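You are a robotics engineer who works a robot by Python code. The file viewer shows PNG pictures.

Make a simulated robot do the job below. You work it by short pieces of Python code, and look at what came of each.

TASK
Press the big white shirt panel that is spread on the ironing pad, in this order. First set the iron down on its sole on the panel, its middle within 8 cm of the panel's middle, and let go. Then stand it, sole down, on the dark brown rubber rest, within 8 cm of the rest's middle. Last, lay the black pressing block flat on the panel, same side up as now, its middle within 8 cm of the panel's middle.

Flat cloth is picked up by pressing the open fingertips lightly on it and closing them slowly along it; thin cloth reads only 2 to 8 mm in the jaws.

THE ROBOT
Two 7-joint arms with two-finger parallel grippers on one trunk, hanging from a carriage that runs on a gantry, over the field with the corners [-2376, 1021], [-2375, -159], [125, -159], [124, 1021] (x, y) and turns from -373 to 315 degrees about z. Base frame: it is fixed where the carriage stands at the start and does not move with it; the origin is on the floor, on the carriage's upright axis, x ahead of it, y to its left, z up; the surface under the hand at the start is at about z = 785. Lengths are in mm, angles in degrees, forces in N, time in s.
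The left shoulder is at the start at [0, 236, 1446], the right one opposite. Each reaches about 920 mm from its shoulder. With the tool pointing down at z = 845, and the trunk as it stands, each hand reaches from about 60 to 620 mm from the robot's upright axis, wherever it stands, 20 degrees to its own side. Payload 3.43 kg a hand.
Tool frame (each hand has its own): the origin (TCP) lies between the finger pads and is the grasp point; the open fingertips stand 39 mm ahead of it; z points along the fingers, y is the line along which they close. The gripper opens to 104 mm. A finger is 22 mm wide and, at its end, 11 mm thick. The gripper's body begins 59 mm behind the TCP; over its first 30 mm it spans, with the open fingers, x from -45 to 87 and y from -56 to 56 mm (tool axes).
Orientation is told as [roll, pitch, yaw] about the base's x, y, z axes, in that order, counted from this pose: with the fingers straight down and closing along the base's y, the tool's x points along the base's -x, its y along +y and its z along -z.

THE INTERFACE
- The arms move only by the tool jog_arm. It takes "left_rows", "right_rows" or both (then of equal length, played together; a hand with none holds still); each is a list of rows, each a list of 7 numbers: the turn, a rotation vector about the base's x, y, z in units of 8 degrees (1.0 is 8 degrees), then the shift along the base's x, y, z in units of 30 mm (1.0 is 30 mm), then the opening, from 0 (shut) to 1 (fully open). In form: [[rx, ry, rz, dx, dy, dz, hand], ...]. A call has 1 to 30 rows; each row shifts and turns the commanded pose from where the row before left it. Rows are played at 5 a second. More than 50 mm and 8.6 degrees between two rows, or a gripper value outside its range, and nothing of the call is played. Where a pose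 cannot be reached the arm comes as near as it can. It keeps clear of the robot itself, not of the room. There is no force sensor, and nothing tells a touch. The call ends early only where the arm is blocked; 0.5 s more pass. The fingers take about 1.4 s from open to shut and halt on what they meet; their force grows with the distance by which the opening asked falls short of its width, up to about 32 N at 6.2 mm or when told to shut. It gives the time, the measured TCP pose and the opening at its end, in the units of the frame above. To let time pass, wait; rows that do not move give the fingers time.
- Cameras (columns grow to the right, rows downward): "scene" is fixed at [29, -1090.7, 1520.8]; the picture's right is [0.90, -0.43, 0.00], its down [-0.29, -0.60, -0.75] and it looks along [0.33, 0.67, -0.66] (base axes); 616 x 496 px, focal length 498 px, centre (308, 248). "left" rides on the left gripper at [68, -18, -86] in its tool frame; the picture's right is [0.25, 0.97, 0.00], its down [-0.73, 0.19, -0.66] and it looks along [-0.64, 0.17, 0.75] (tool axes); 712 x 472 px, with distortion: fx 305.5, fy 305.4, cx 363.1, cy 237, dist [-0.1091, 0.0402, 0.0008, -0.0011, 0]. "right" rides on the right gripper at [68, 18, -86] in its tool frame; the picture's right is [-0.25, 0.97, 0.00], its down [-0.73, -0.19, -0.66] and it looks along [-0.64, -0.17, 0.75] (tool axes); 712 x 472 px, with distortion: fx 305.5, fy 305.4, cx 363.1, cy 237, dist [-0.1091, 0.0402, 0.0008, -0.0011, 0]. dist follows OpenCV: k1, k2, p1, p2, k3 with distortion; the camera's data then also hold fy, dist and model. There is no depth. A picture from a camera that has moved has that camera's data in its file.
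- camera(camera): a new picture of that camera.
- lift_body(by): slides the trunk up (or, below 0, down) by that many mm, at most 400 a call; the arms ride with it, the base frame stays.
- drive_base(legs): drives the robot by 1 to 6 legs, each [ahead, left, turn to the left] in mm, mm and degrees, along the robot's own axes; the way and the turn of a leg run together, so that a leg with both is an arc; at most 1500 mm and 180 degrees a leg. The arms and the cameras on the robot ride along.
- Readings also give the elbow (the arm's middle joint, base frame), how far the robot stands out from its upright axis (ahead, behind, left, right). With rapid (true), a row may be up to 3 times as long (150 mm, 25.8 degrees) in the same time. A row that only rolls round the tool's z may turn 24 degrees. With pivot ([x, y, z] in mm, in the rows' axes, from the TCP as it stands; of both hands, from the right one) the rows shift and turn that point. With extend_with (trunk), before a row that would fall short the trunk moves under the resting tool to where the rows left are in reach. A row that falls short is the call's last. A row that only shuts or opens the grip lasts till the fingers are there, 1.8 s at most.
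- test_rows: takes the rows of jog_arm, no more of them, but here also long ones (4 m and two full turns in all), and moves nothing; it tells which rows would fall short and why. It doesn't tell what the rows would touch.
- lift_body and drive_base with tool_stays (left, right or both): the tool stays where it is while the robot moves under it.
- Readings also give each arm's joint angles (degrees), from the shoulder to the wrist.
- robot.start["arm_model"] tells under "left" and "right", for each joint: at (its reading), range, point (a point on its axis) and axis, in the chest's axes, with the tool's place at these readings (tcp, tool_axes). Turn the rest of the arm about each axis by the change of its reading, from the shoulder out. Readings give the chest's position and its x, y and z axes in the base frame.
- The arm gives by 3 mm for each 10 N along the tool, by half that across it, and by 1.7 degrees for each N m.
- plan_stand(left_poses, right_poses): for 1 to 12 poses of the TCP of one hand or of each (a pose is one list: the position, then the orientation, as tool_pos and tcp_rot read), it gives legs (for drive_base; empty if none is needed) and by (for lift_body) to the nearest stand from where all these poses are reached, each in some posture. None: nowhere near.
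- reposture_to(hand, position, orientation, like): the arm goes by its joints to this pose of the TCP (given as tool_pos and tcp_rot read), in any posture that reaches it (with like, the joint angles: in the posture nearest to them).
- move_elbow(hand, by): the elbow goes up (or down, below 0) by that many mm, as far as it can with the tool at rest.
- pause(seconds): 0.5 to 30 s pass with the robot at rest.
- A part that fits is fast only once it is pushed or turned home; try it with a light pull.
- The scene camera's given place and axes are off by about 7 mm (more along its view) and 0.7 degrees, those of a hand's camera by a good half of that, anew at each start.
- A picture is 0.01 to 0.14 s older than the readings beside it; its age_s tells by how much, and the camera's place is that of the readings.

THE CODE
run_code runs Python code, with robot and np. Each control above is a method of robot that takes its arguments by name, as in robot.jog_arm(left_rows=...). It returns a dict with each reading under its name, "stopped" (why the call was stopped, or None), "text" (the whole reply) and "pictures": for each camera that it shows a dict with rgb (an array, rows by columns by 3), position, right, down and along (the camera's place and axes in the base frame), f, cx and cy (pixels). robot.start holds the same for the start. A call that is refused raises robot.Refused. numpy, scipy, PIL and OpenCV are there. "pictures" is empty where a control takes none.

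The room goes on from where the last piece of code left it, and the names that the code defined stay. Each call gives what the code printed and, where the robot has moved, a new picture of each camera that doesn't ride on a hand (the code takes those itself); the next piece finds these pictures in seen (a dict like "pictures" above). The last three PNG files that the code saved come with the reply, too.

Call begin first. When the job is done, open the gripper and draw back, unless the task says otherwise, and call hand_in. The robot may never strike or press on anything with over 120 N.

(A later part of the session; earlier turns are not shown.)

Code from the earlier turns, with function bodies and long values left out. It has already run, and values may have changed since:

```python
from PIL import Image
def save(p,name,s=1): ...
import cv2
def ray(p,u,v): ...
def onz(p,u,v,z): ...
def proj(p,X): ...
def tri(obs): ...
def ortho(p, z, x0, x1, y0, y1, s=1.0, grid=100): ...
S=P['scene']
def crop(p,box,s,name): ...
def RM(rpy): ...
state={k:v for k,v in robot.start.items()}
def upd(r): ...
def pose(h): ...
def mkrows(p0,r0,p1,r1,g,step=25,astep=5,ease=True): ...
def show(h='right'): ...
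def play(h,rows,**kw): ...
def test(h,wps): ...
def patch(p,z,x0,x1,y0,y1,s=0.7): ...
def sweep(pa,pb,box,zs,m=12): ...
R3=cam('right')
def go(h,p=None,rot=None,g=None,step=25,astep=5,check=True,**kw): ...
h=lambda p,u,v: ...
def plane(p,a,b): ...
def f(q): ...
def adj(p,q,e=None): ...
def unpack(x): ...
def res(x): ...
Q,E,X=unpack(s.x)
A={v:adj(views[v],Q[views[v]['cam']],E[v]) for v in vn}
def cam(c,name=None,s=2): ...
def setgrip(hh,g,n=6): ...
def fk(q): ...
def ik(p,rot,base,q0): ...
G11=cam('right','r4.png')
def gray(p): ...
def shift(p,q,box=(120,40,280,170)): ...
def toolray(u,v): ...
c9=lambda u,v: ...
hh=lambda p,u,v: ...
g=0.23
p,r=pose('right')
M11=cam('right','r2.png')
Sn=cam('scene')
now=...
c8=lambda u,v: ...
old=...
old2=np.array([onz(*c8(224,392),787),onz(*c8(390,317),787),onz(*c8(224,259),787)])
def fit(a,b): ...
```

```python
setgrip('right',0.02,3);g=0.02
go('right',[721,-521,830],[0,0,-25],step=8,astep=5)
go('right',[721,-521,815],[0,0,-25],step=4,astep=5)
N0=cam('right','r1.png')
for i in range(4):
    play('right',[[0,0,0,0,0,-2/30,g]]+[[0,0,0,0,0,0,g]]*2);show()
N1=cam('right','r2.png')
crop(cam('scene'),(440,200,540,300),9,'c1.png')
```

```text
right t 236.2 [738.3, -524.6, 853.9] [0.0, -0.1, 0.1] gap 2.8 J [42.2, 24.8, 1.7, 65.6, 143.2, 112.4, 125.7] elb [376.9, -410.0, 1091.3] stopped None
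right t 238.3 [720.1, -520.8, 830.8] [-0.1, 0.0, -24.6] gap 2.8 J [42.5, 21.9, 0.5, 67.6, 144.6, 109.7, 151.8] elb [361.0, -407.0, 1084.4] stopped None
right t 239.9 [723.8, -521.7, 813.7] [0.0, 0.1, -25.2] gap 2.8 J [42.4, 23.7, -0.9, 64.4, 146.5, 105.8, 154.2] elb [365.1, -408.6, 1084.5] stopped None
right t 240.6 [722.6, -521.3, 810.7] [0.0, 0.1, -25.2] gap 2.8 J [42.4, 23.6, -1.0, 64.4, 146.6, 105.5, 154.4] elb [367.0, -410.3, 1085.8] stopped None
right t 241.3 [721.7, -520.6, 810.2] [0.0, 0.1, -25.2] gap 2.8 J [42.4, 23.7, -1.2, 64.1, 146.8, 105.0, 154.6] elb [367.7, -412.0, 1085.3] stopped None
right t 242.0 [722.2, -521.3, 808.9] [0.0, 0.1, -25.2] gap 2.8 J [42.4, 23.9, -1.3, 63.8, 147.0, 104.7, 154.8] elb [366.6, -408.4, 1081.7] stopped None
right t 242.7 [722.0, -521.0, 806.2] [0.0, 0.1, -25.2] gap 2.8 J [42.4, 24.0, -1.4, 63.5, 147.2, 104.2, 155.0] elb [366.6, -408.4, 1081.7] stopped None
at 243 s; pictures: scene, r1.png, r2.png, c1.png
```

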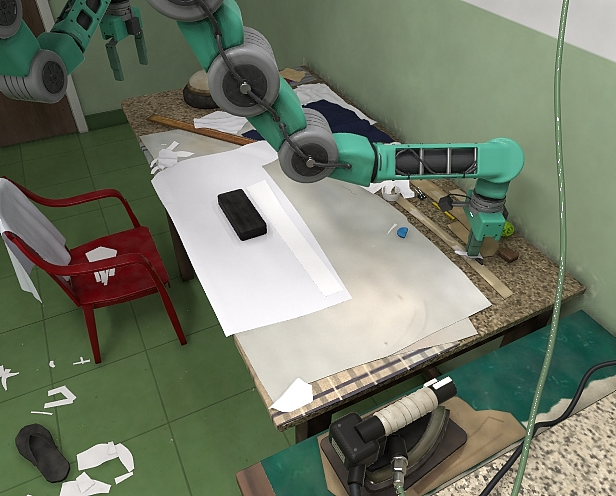

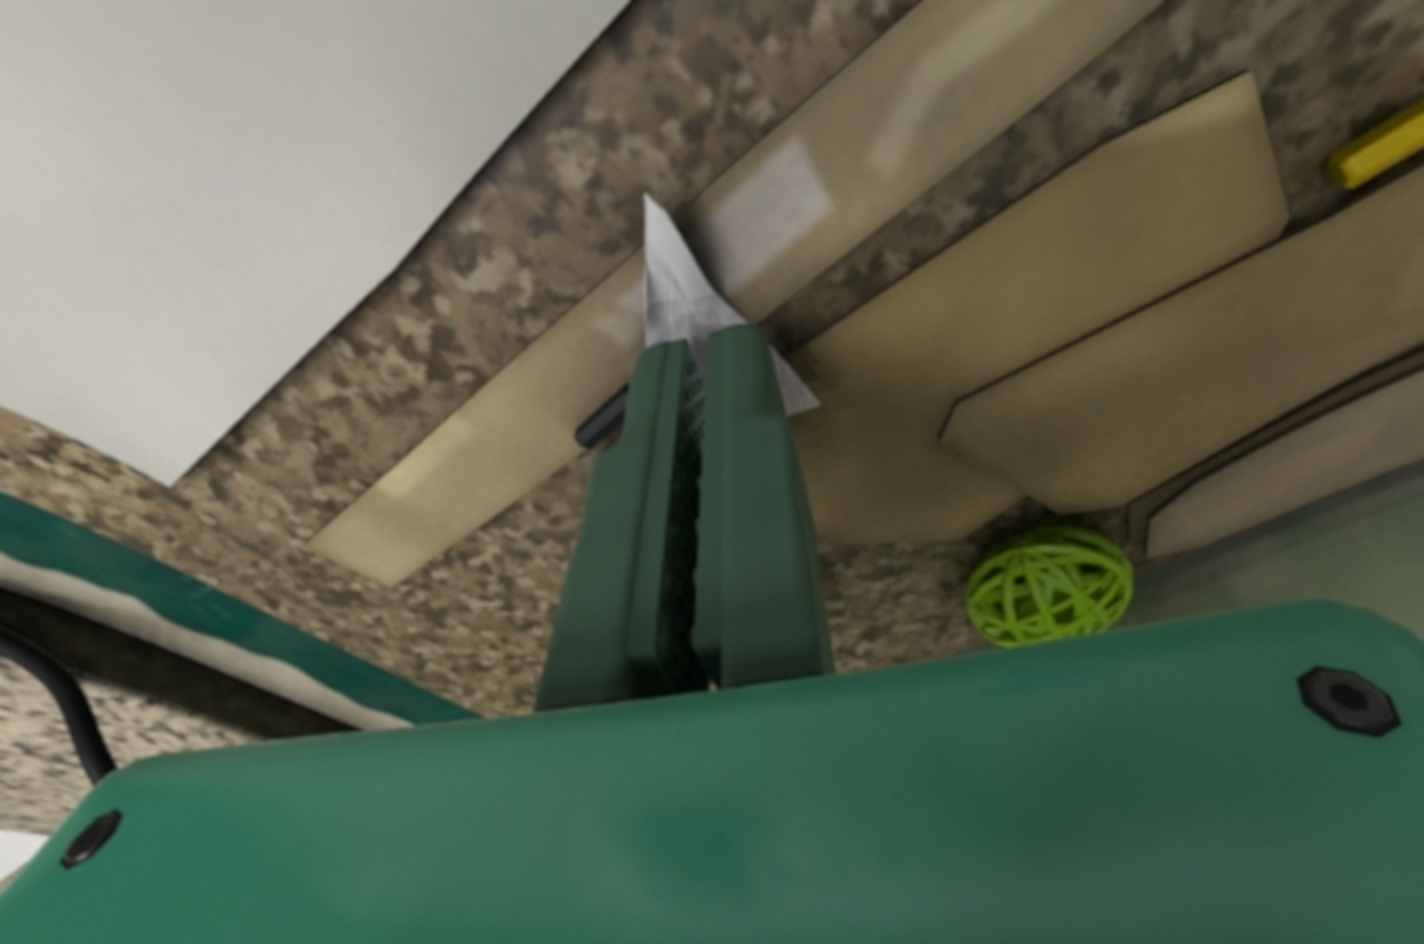

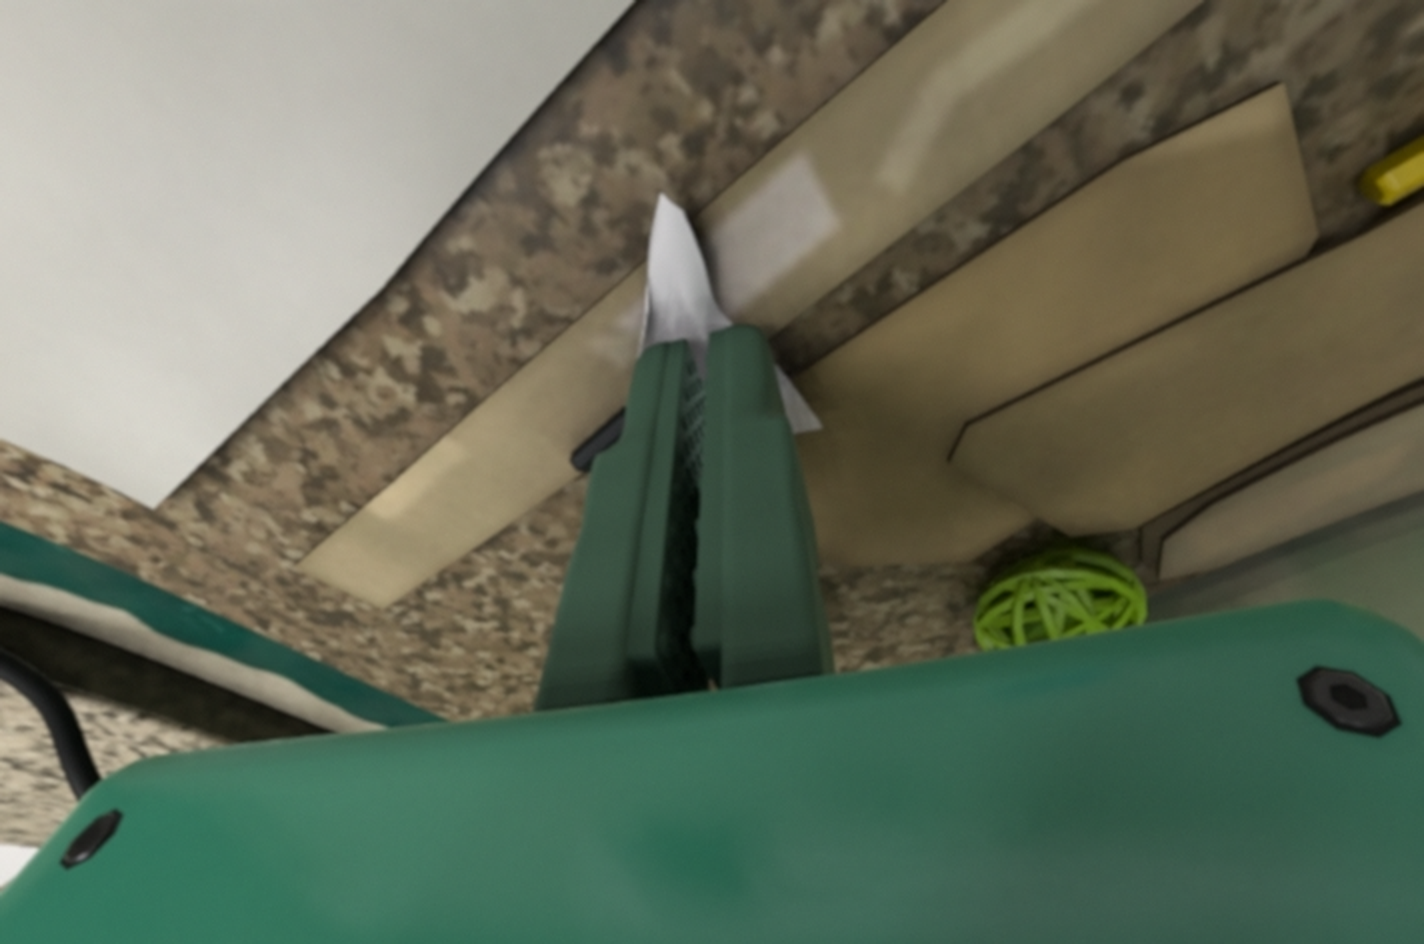

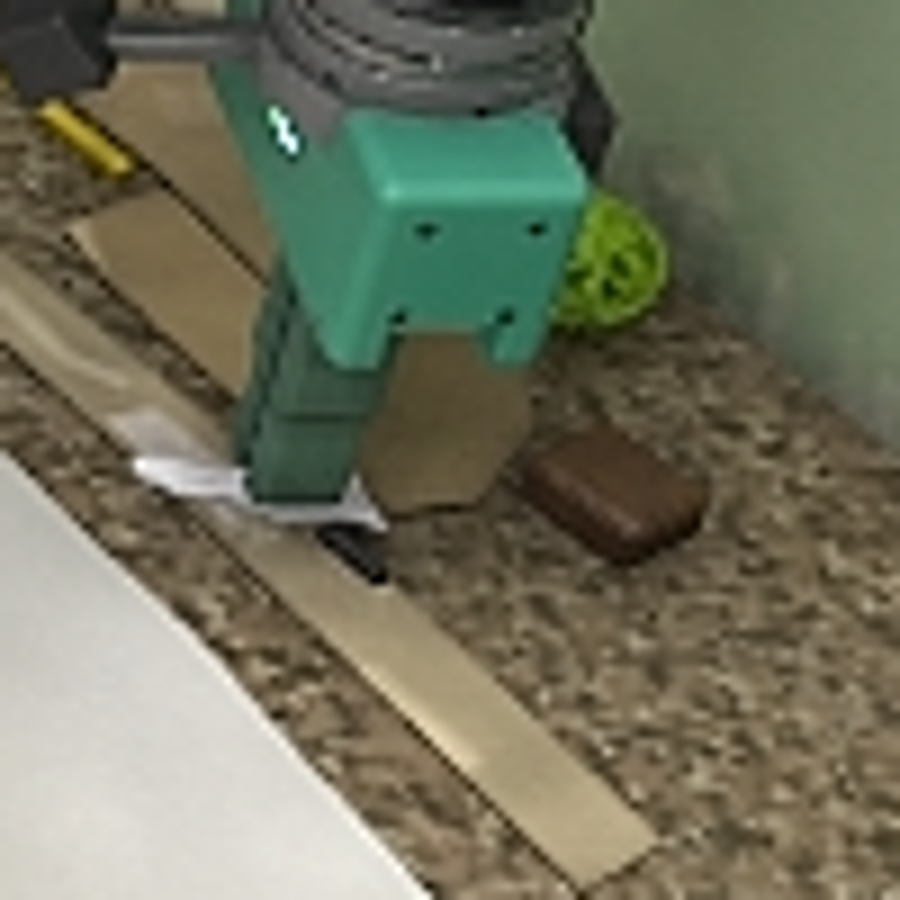

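```python
play('right',[[0,0,0,0,0,-1.5/30,g]]+[[0,0,0,0,0,0,g]]);show()
play('right',[[0,0,2.5/8,0,0,0,g]]*11);show()
N2=cam('right','r2.png')
crop(cam('scene'),(440,200,540,300),9,'c1.png')
```

```text
right t 243.2 [722.1, -520.1, 804.7] [0.0, 0.1, -25.2] gap 2.8 J [42.4, 24.2, -1.6, 63.1, 147.4, 103.8, 155.2] elb [366.6, -408.4, 1081.7] stopped None
right t 245.8 [721.9, -519.9, 805.0] [-0.1, 0.1, 2.0] gap 2.8 J [42.4, 23.5, -0.5, 62.7, 147.4, 103.7, 128.1] elb [366.6, -408.4, 1081.7] stopped None
at 246 s; pictures: scene, r2.png, c1.png
```

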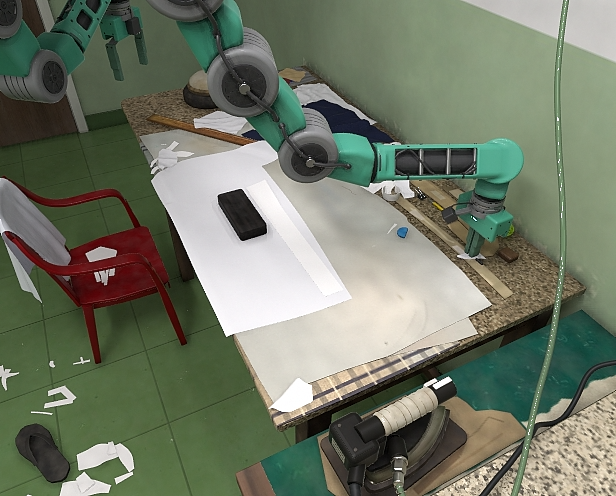

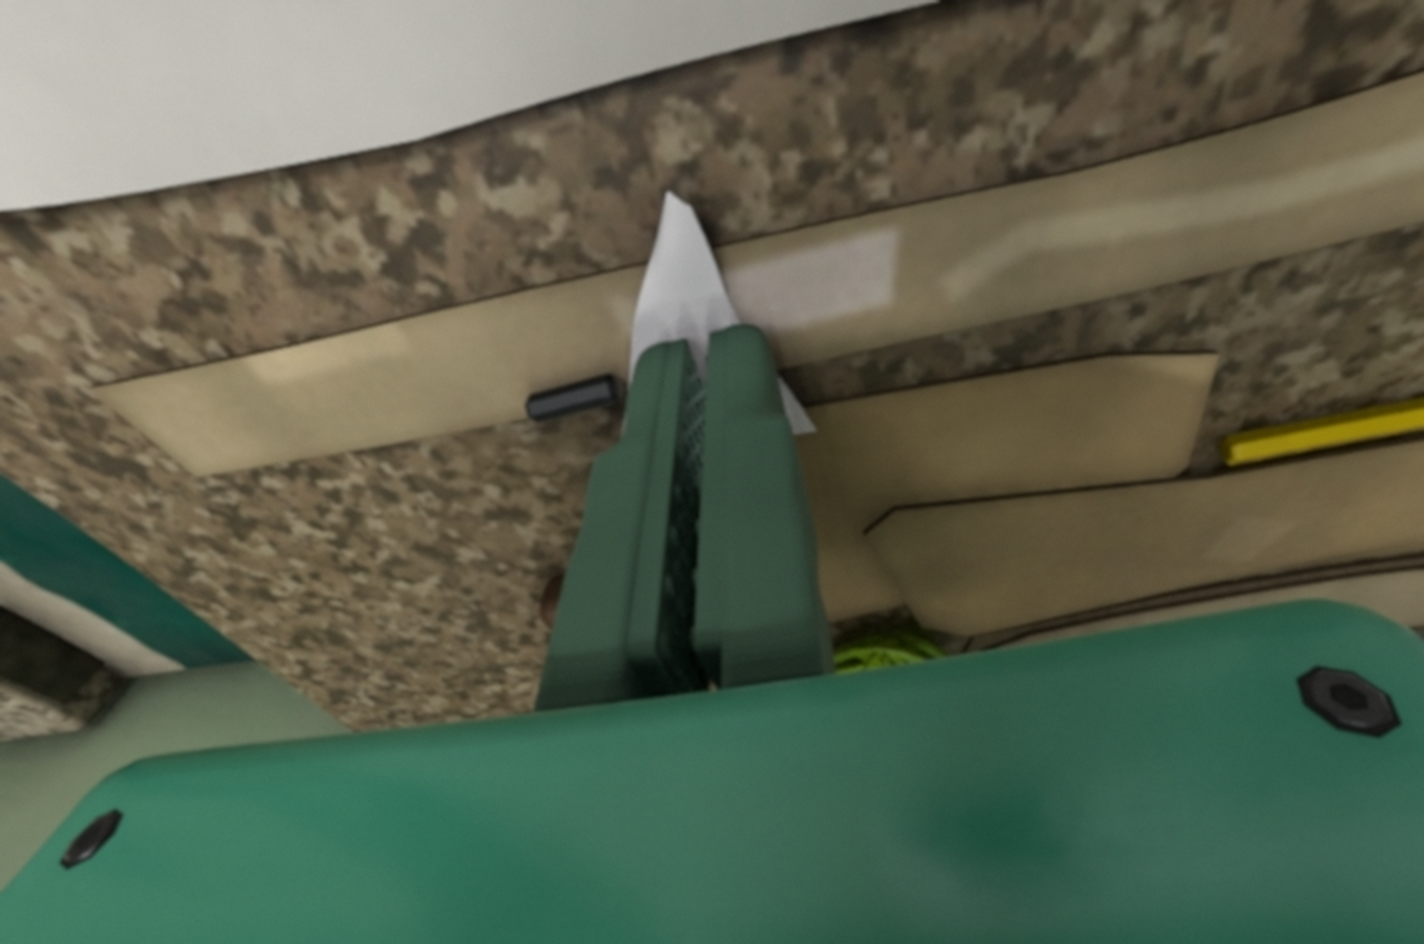

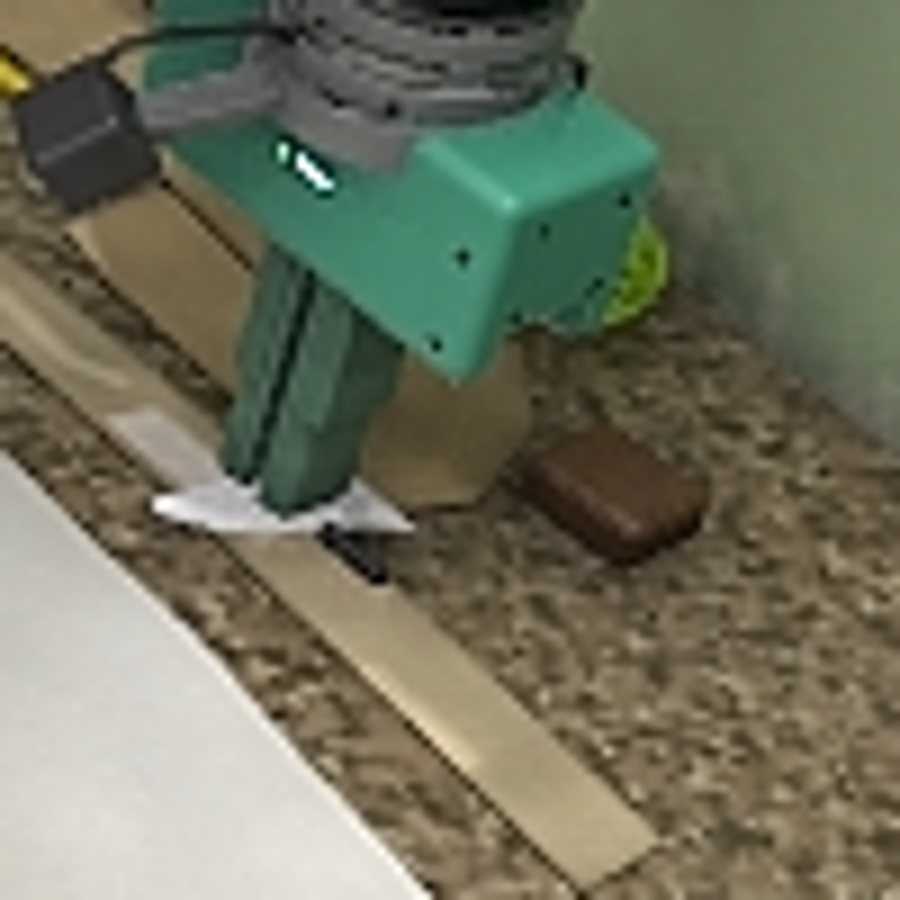

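```python
play('right',[[0,0,2.5/8,0,0,0,g]]*11);show()
play('right',[[0,0,0,0,0,3/30,g]]*4+[[0,0,0,0,0,7/30,g]]*5);show()
go('right',[690,-505,865],[0,0,5],g=0.8,step=12)
N3=cam('right','r2.png');Sn=cam('scene')
Image.fromarray(np.hstack([ortho(p,788,660,780,-580,-470,5,10) for p in (A['S'],Sn,N3)])).save('o1.png')
```

```text
right t 248.3 [721.7, -519.9, 804.6] [-0.2, 0.2, 29.6] gap 2.8 J [42.4, 22.9, 0.6, 62.2, 147.5, 103.5, 100.6] elb [367.8, -406.7, 1084.9] stopped None
right t 250.6 [722.0, -520.7, 852.0] [-0.2, 0.1, 29.6] gap 2.8 J [42.3, 19.6, 5.0, 68.5, 142.4, 113.9, 95.5] elb [360.1, -407.9, 1083.2] stopped None
right t 252.6 [689.0, -503.0, 863.5] [-0.3, -0.2, 5.0] gap 83.5 J [41.6, 11.2, 7.3, 78.9, 139.1, 119.8, 117.4] elb [325.4, -392.7, 1068.2] stopped None
at 253 s; pictures: scene, r2.png, o1.png
```

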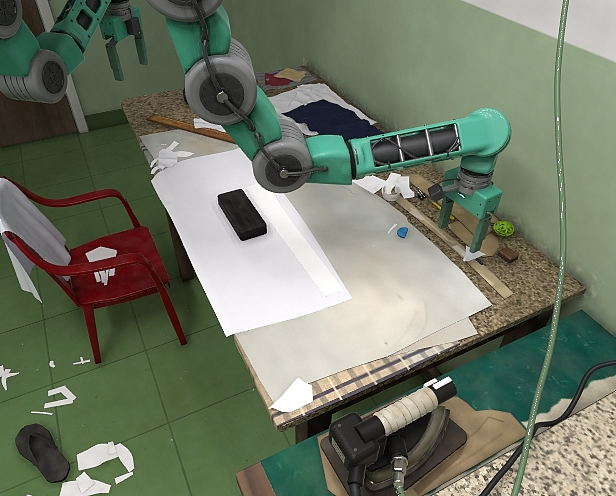

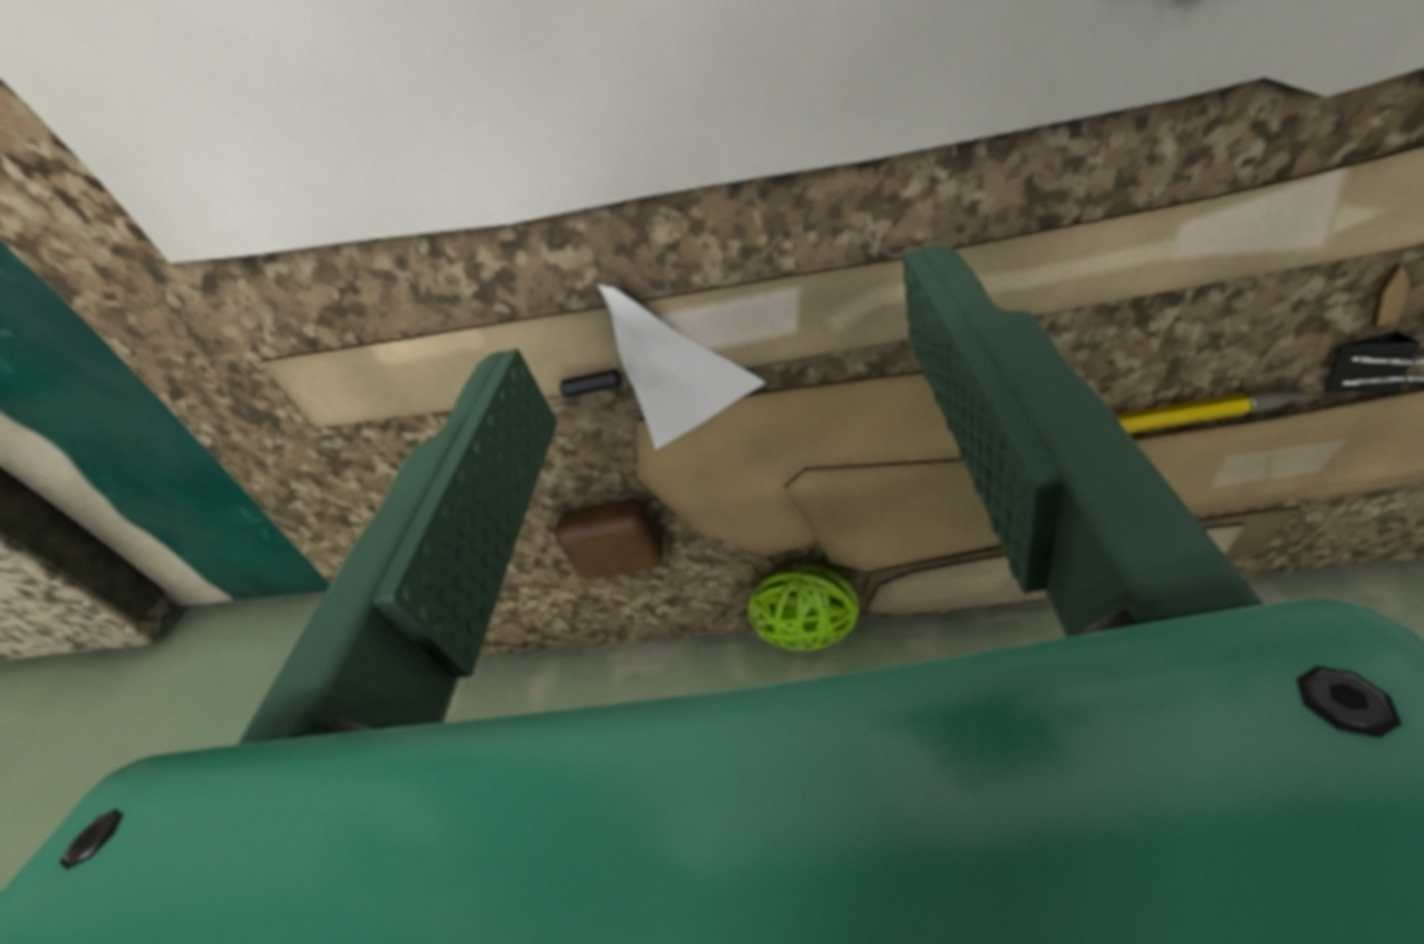

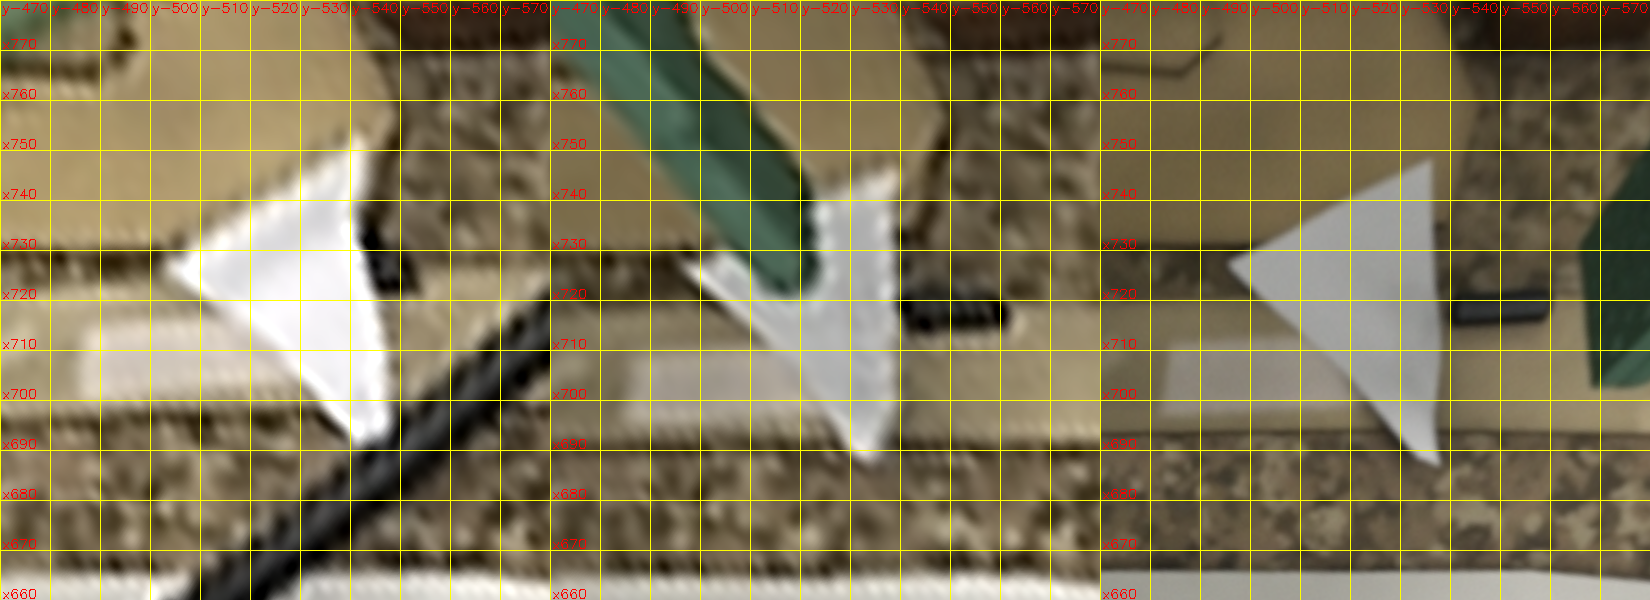

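```python
go('right',[580,-470,900],[0,0,15],g=1.0,step=20)
go('right',[470,-400,990],[0,0,25],step=25)
r=upd(robot.lift_body(by=130));show()
r=upd(robot.drive_base(legs=[[0,0,-25],[-200,100,0]]));show();show('left');print(state['robot x, y, heading'])
Sn=cam('scene');F1=cam('right','r1.png')
a_=cv2.GaussianBlur(S['rgb'].astype(np.float32),(0,0),1);b_=cv2.GaussianBlur(Sn['rgb'].astype(np.float32),(0,0),1)
b_*=np.median(a_.reshape(-1,3),0)/np.median(b_.reshape(-1,3),0)
Image.fromarray(np.clip(np.abs(a_-b_)*3,0,255).astype(np.uint8)).resize((1232,992)).save('d.png')
Image.fromarray(ortho(Sn,786,100,900,-950,250,1.2,100)).save('o1.png')
```

```text
right t 254.9 [580.2, -471.4, 901.8] [0.7, -0.1, 15.3] gap 103.7 J [42.0, -11.6, 15.0, 103.1, 129.4, 136.1, 96.6] elb [225.0, -366.0, 1044.2] stopped None
right t 257.3 [470.2, -400.4, 988.3] [-0.2, 0.0, 24.8] gap 103.7 J [33.7, -38.8, 28.5, 126.4, 111.9, 157.0, 78.4] elb [122.8, -343.5, 1072.4] stopped None
right t 259.3 [469.2, -400.2, 1118.9] [-0.2, 0.2, 24.6] gap 103.7 J [33.8, -39.3, 29.4, 125.9, 112.0, 156.9, 78.6] elb [120.9, -349.0, 1201.6] stopped None
right t 262.6 [125.1, -426.4, 1118.5] [-0.3, 0.1, 0.1] gap 103.7 J [33.7, -39.3, 29.5, 125.9, 112.0, 156.9, 78.6] elb [-168.7, -229.5, 1197.4] stopped None
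left t 262.6 [172.0, 324.6, 1152.0] [0.1, 0.2, -69.9] gap 103.8 J [26.2, -54.4, 66.5, 101.8, 117.6, 150.4, 21.3] elb [-151.1, 161.5, 1249.6] stopped None
[-93.7, -46.0, 0.3]
at 263 s; pictures: scene, r1.png, d.png, o1.png
```

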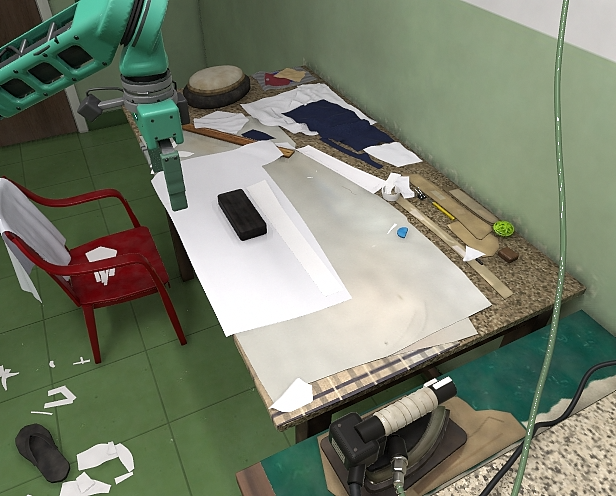

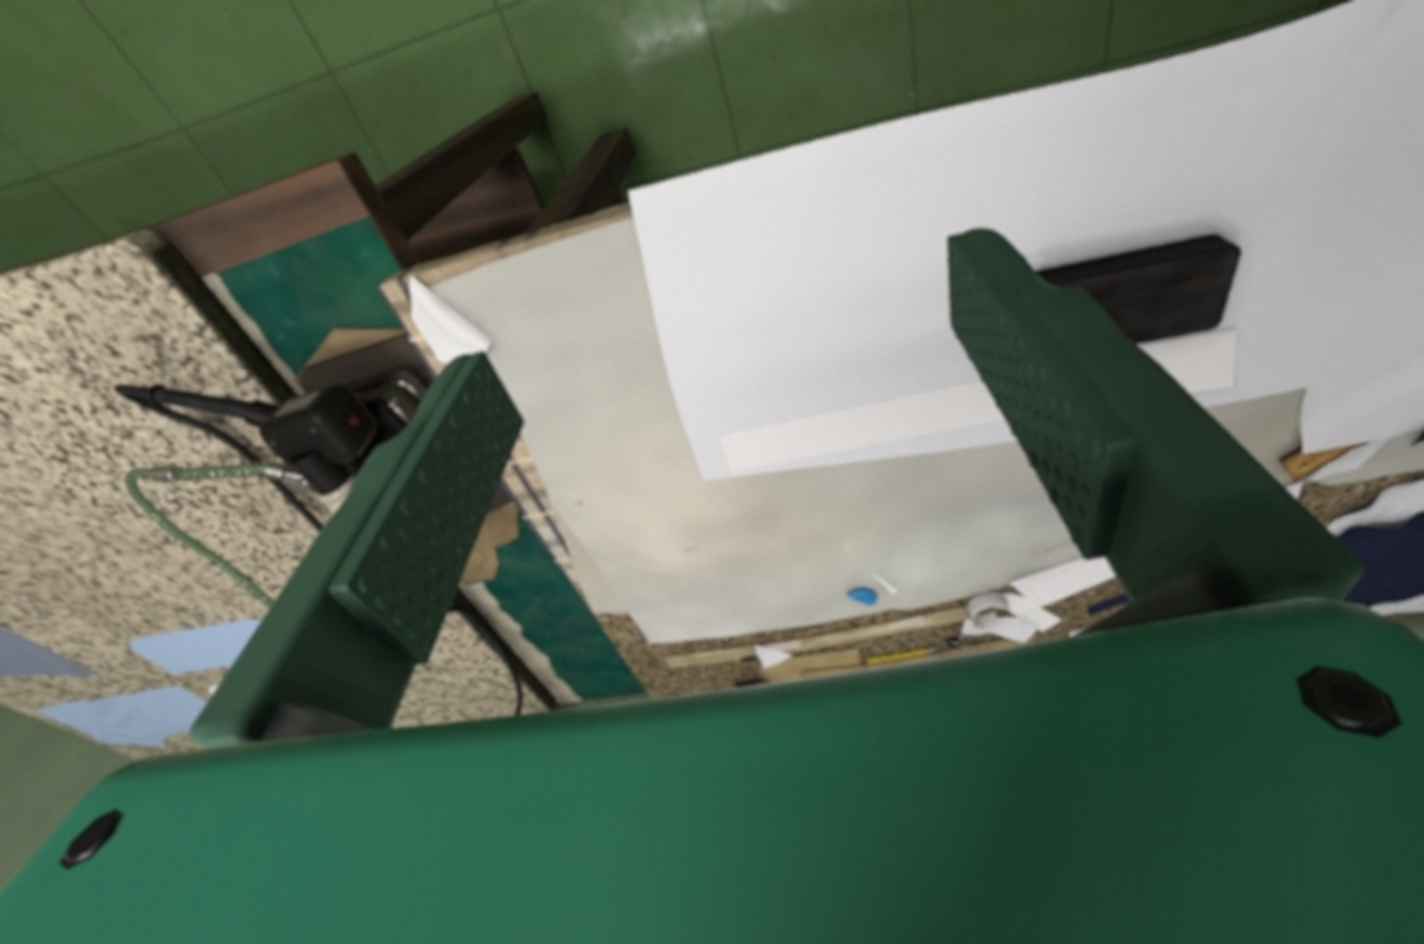

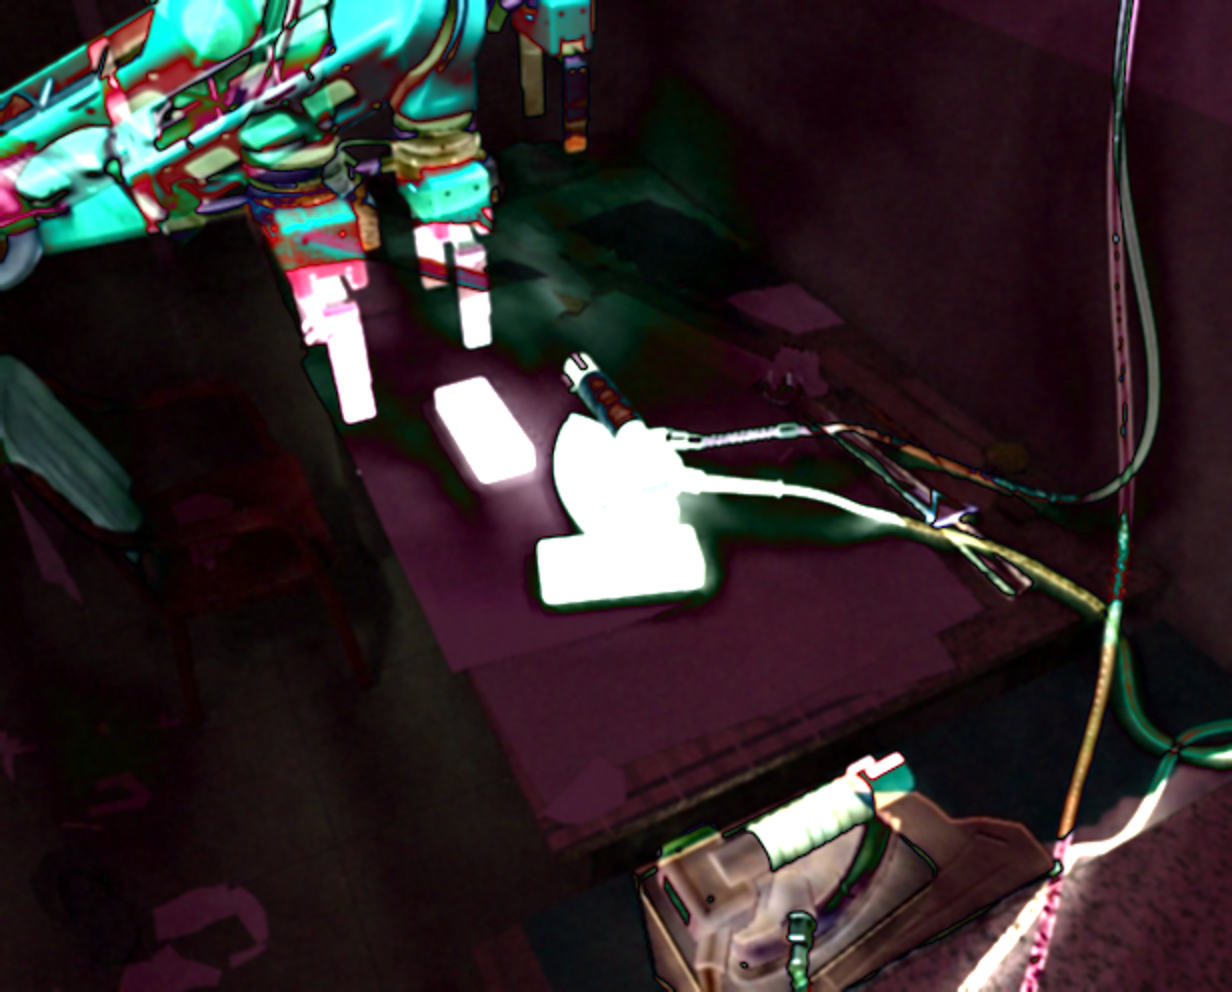

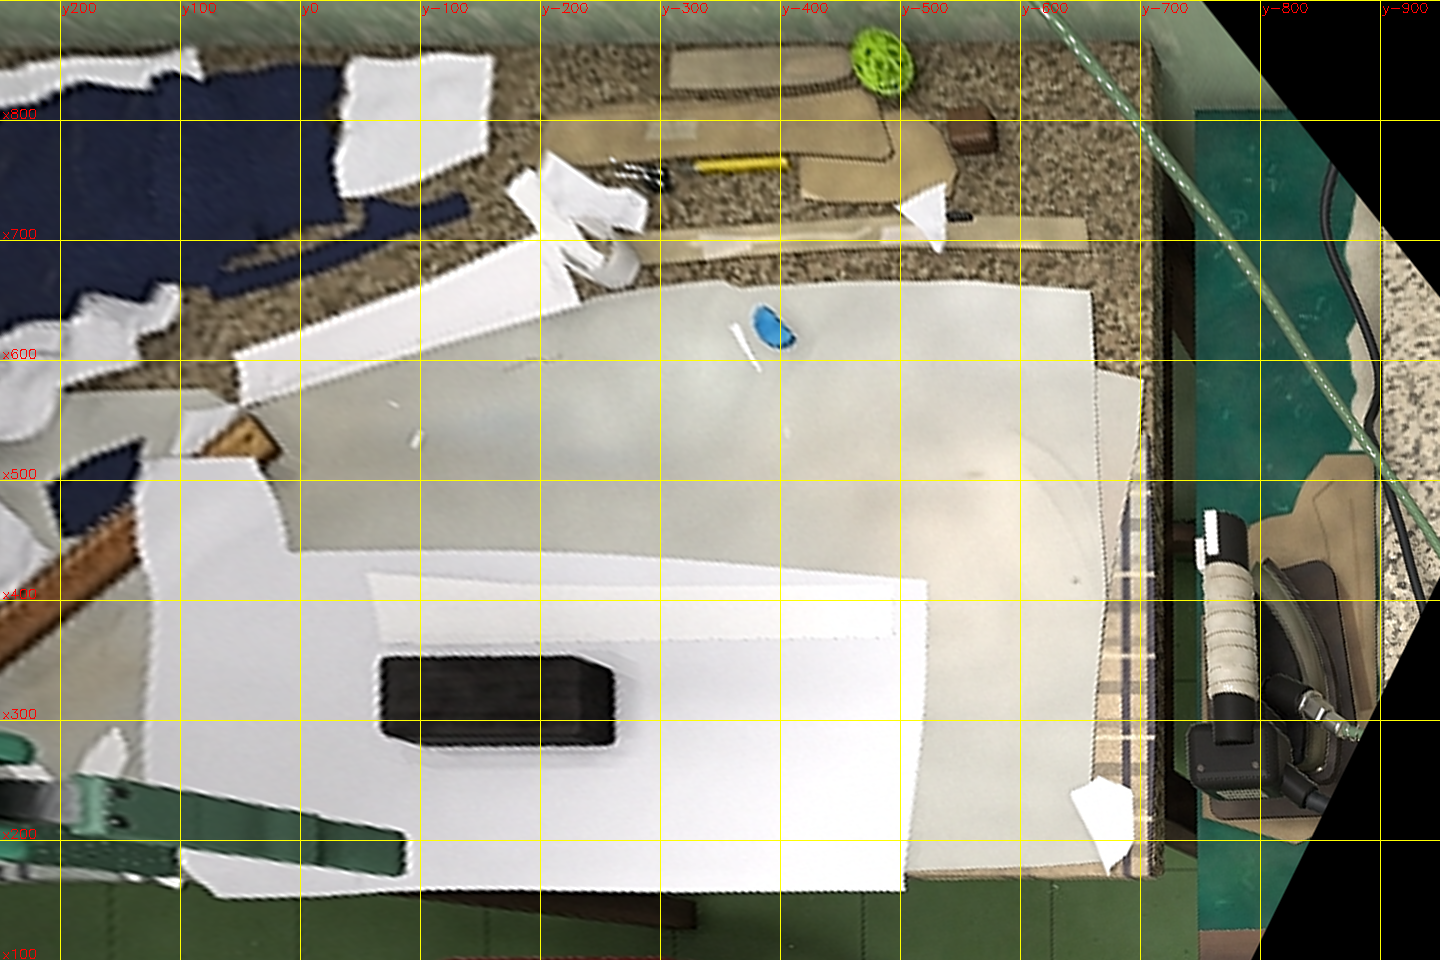

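```python
ims=[ortho(p,756,200,900,-1600,-850,0.9,100) for p in (A['R2'],adj(R3,Q['right']),G11,F1)]
Image.fromarray(np.vstack([np.hstack(ims[:2]),np.hstack(ims[2:])])).save('o1.png')
```

```text
at 263 s; pictures: o1.png
```

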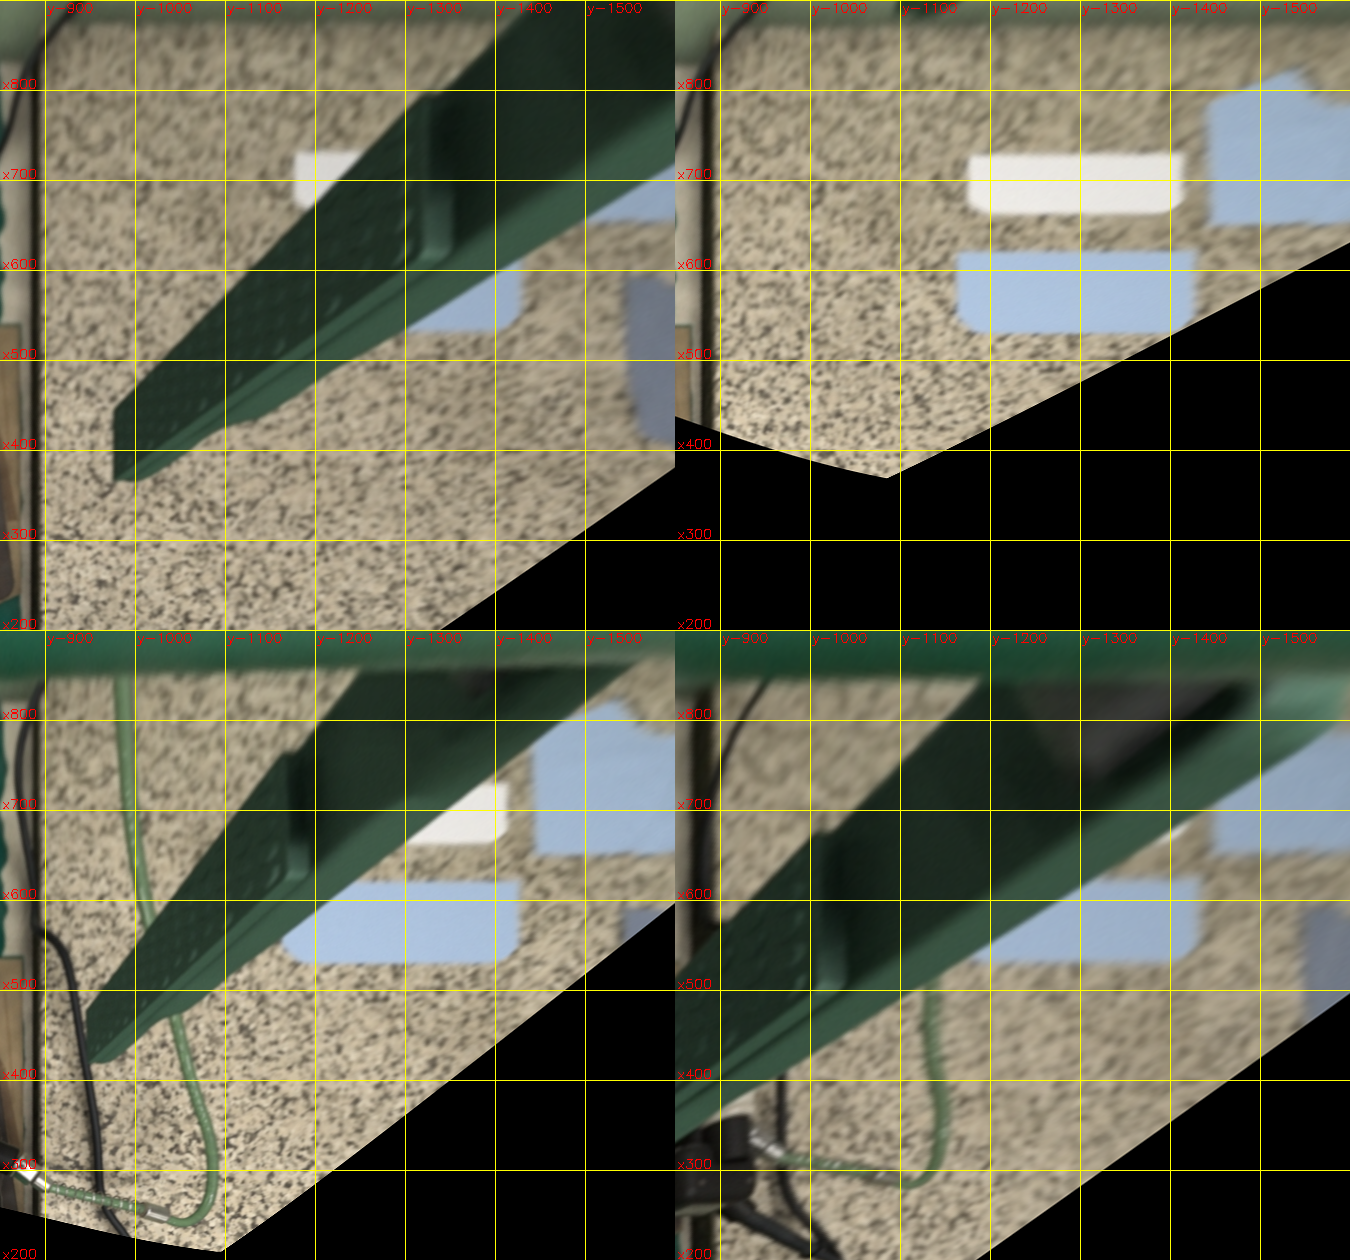

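Request:
hand_in()

```text
Handed in.
```

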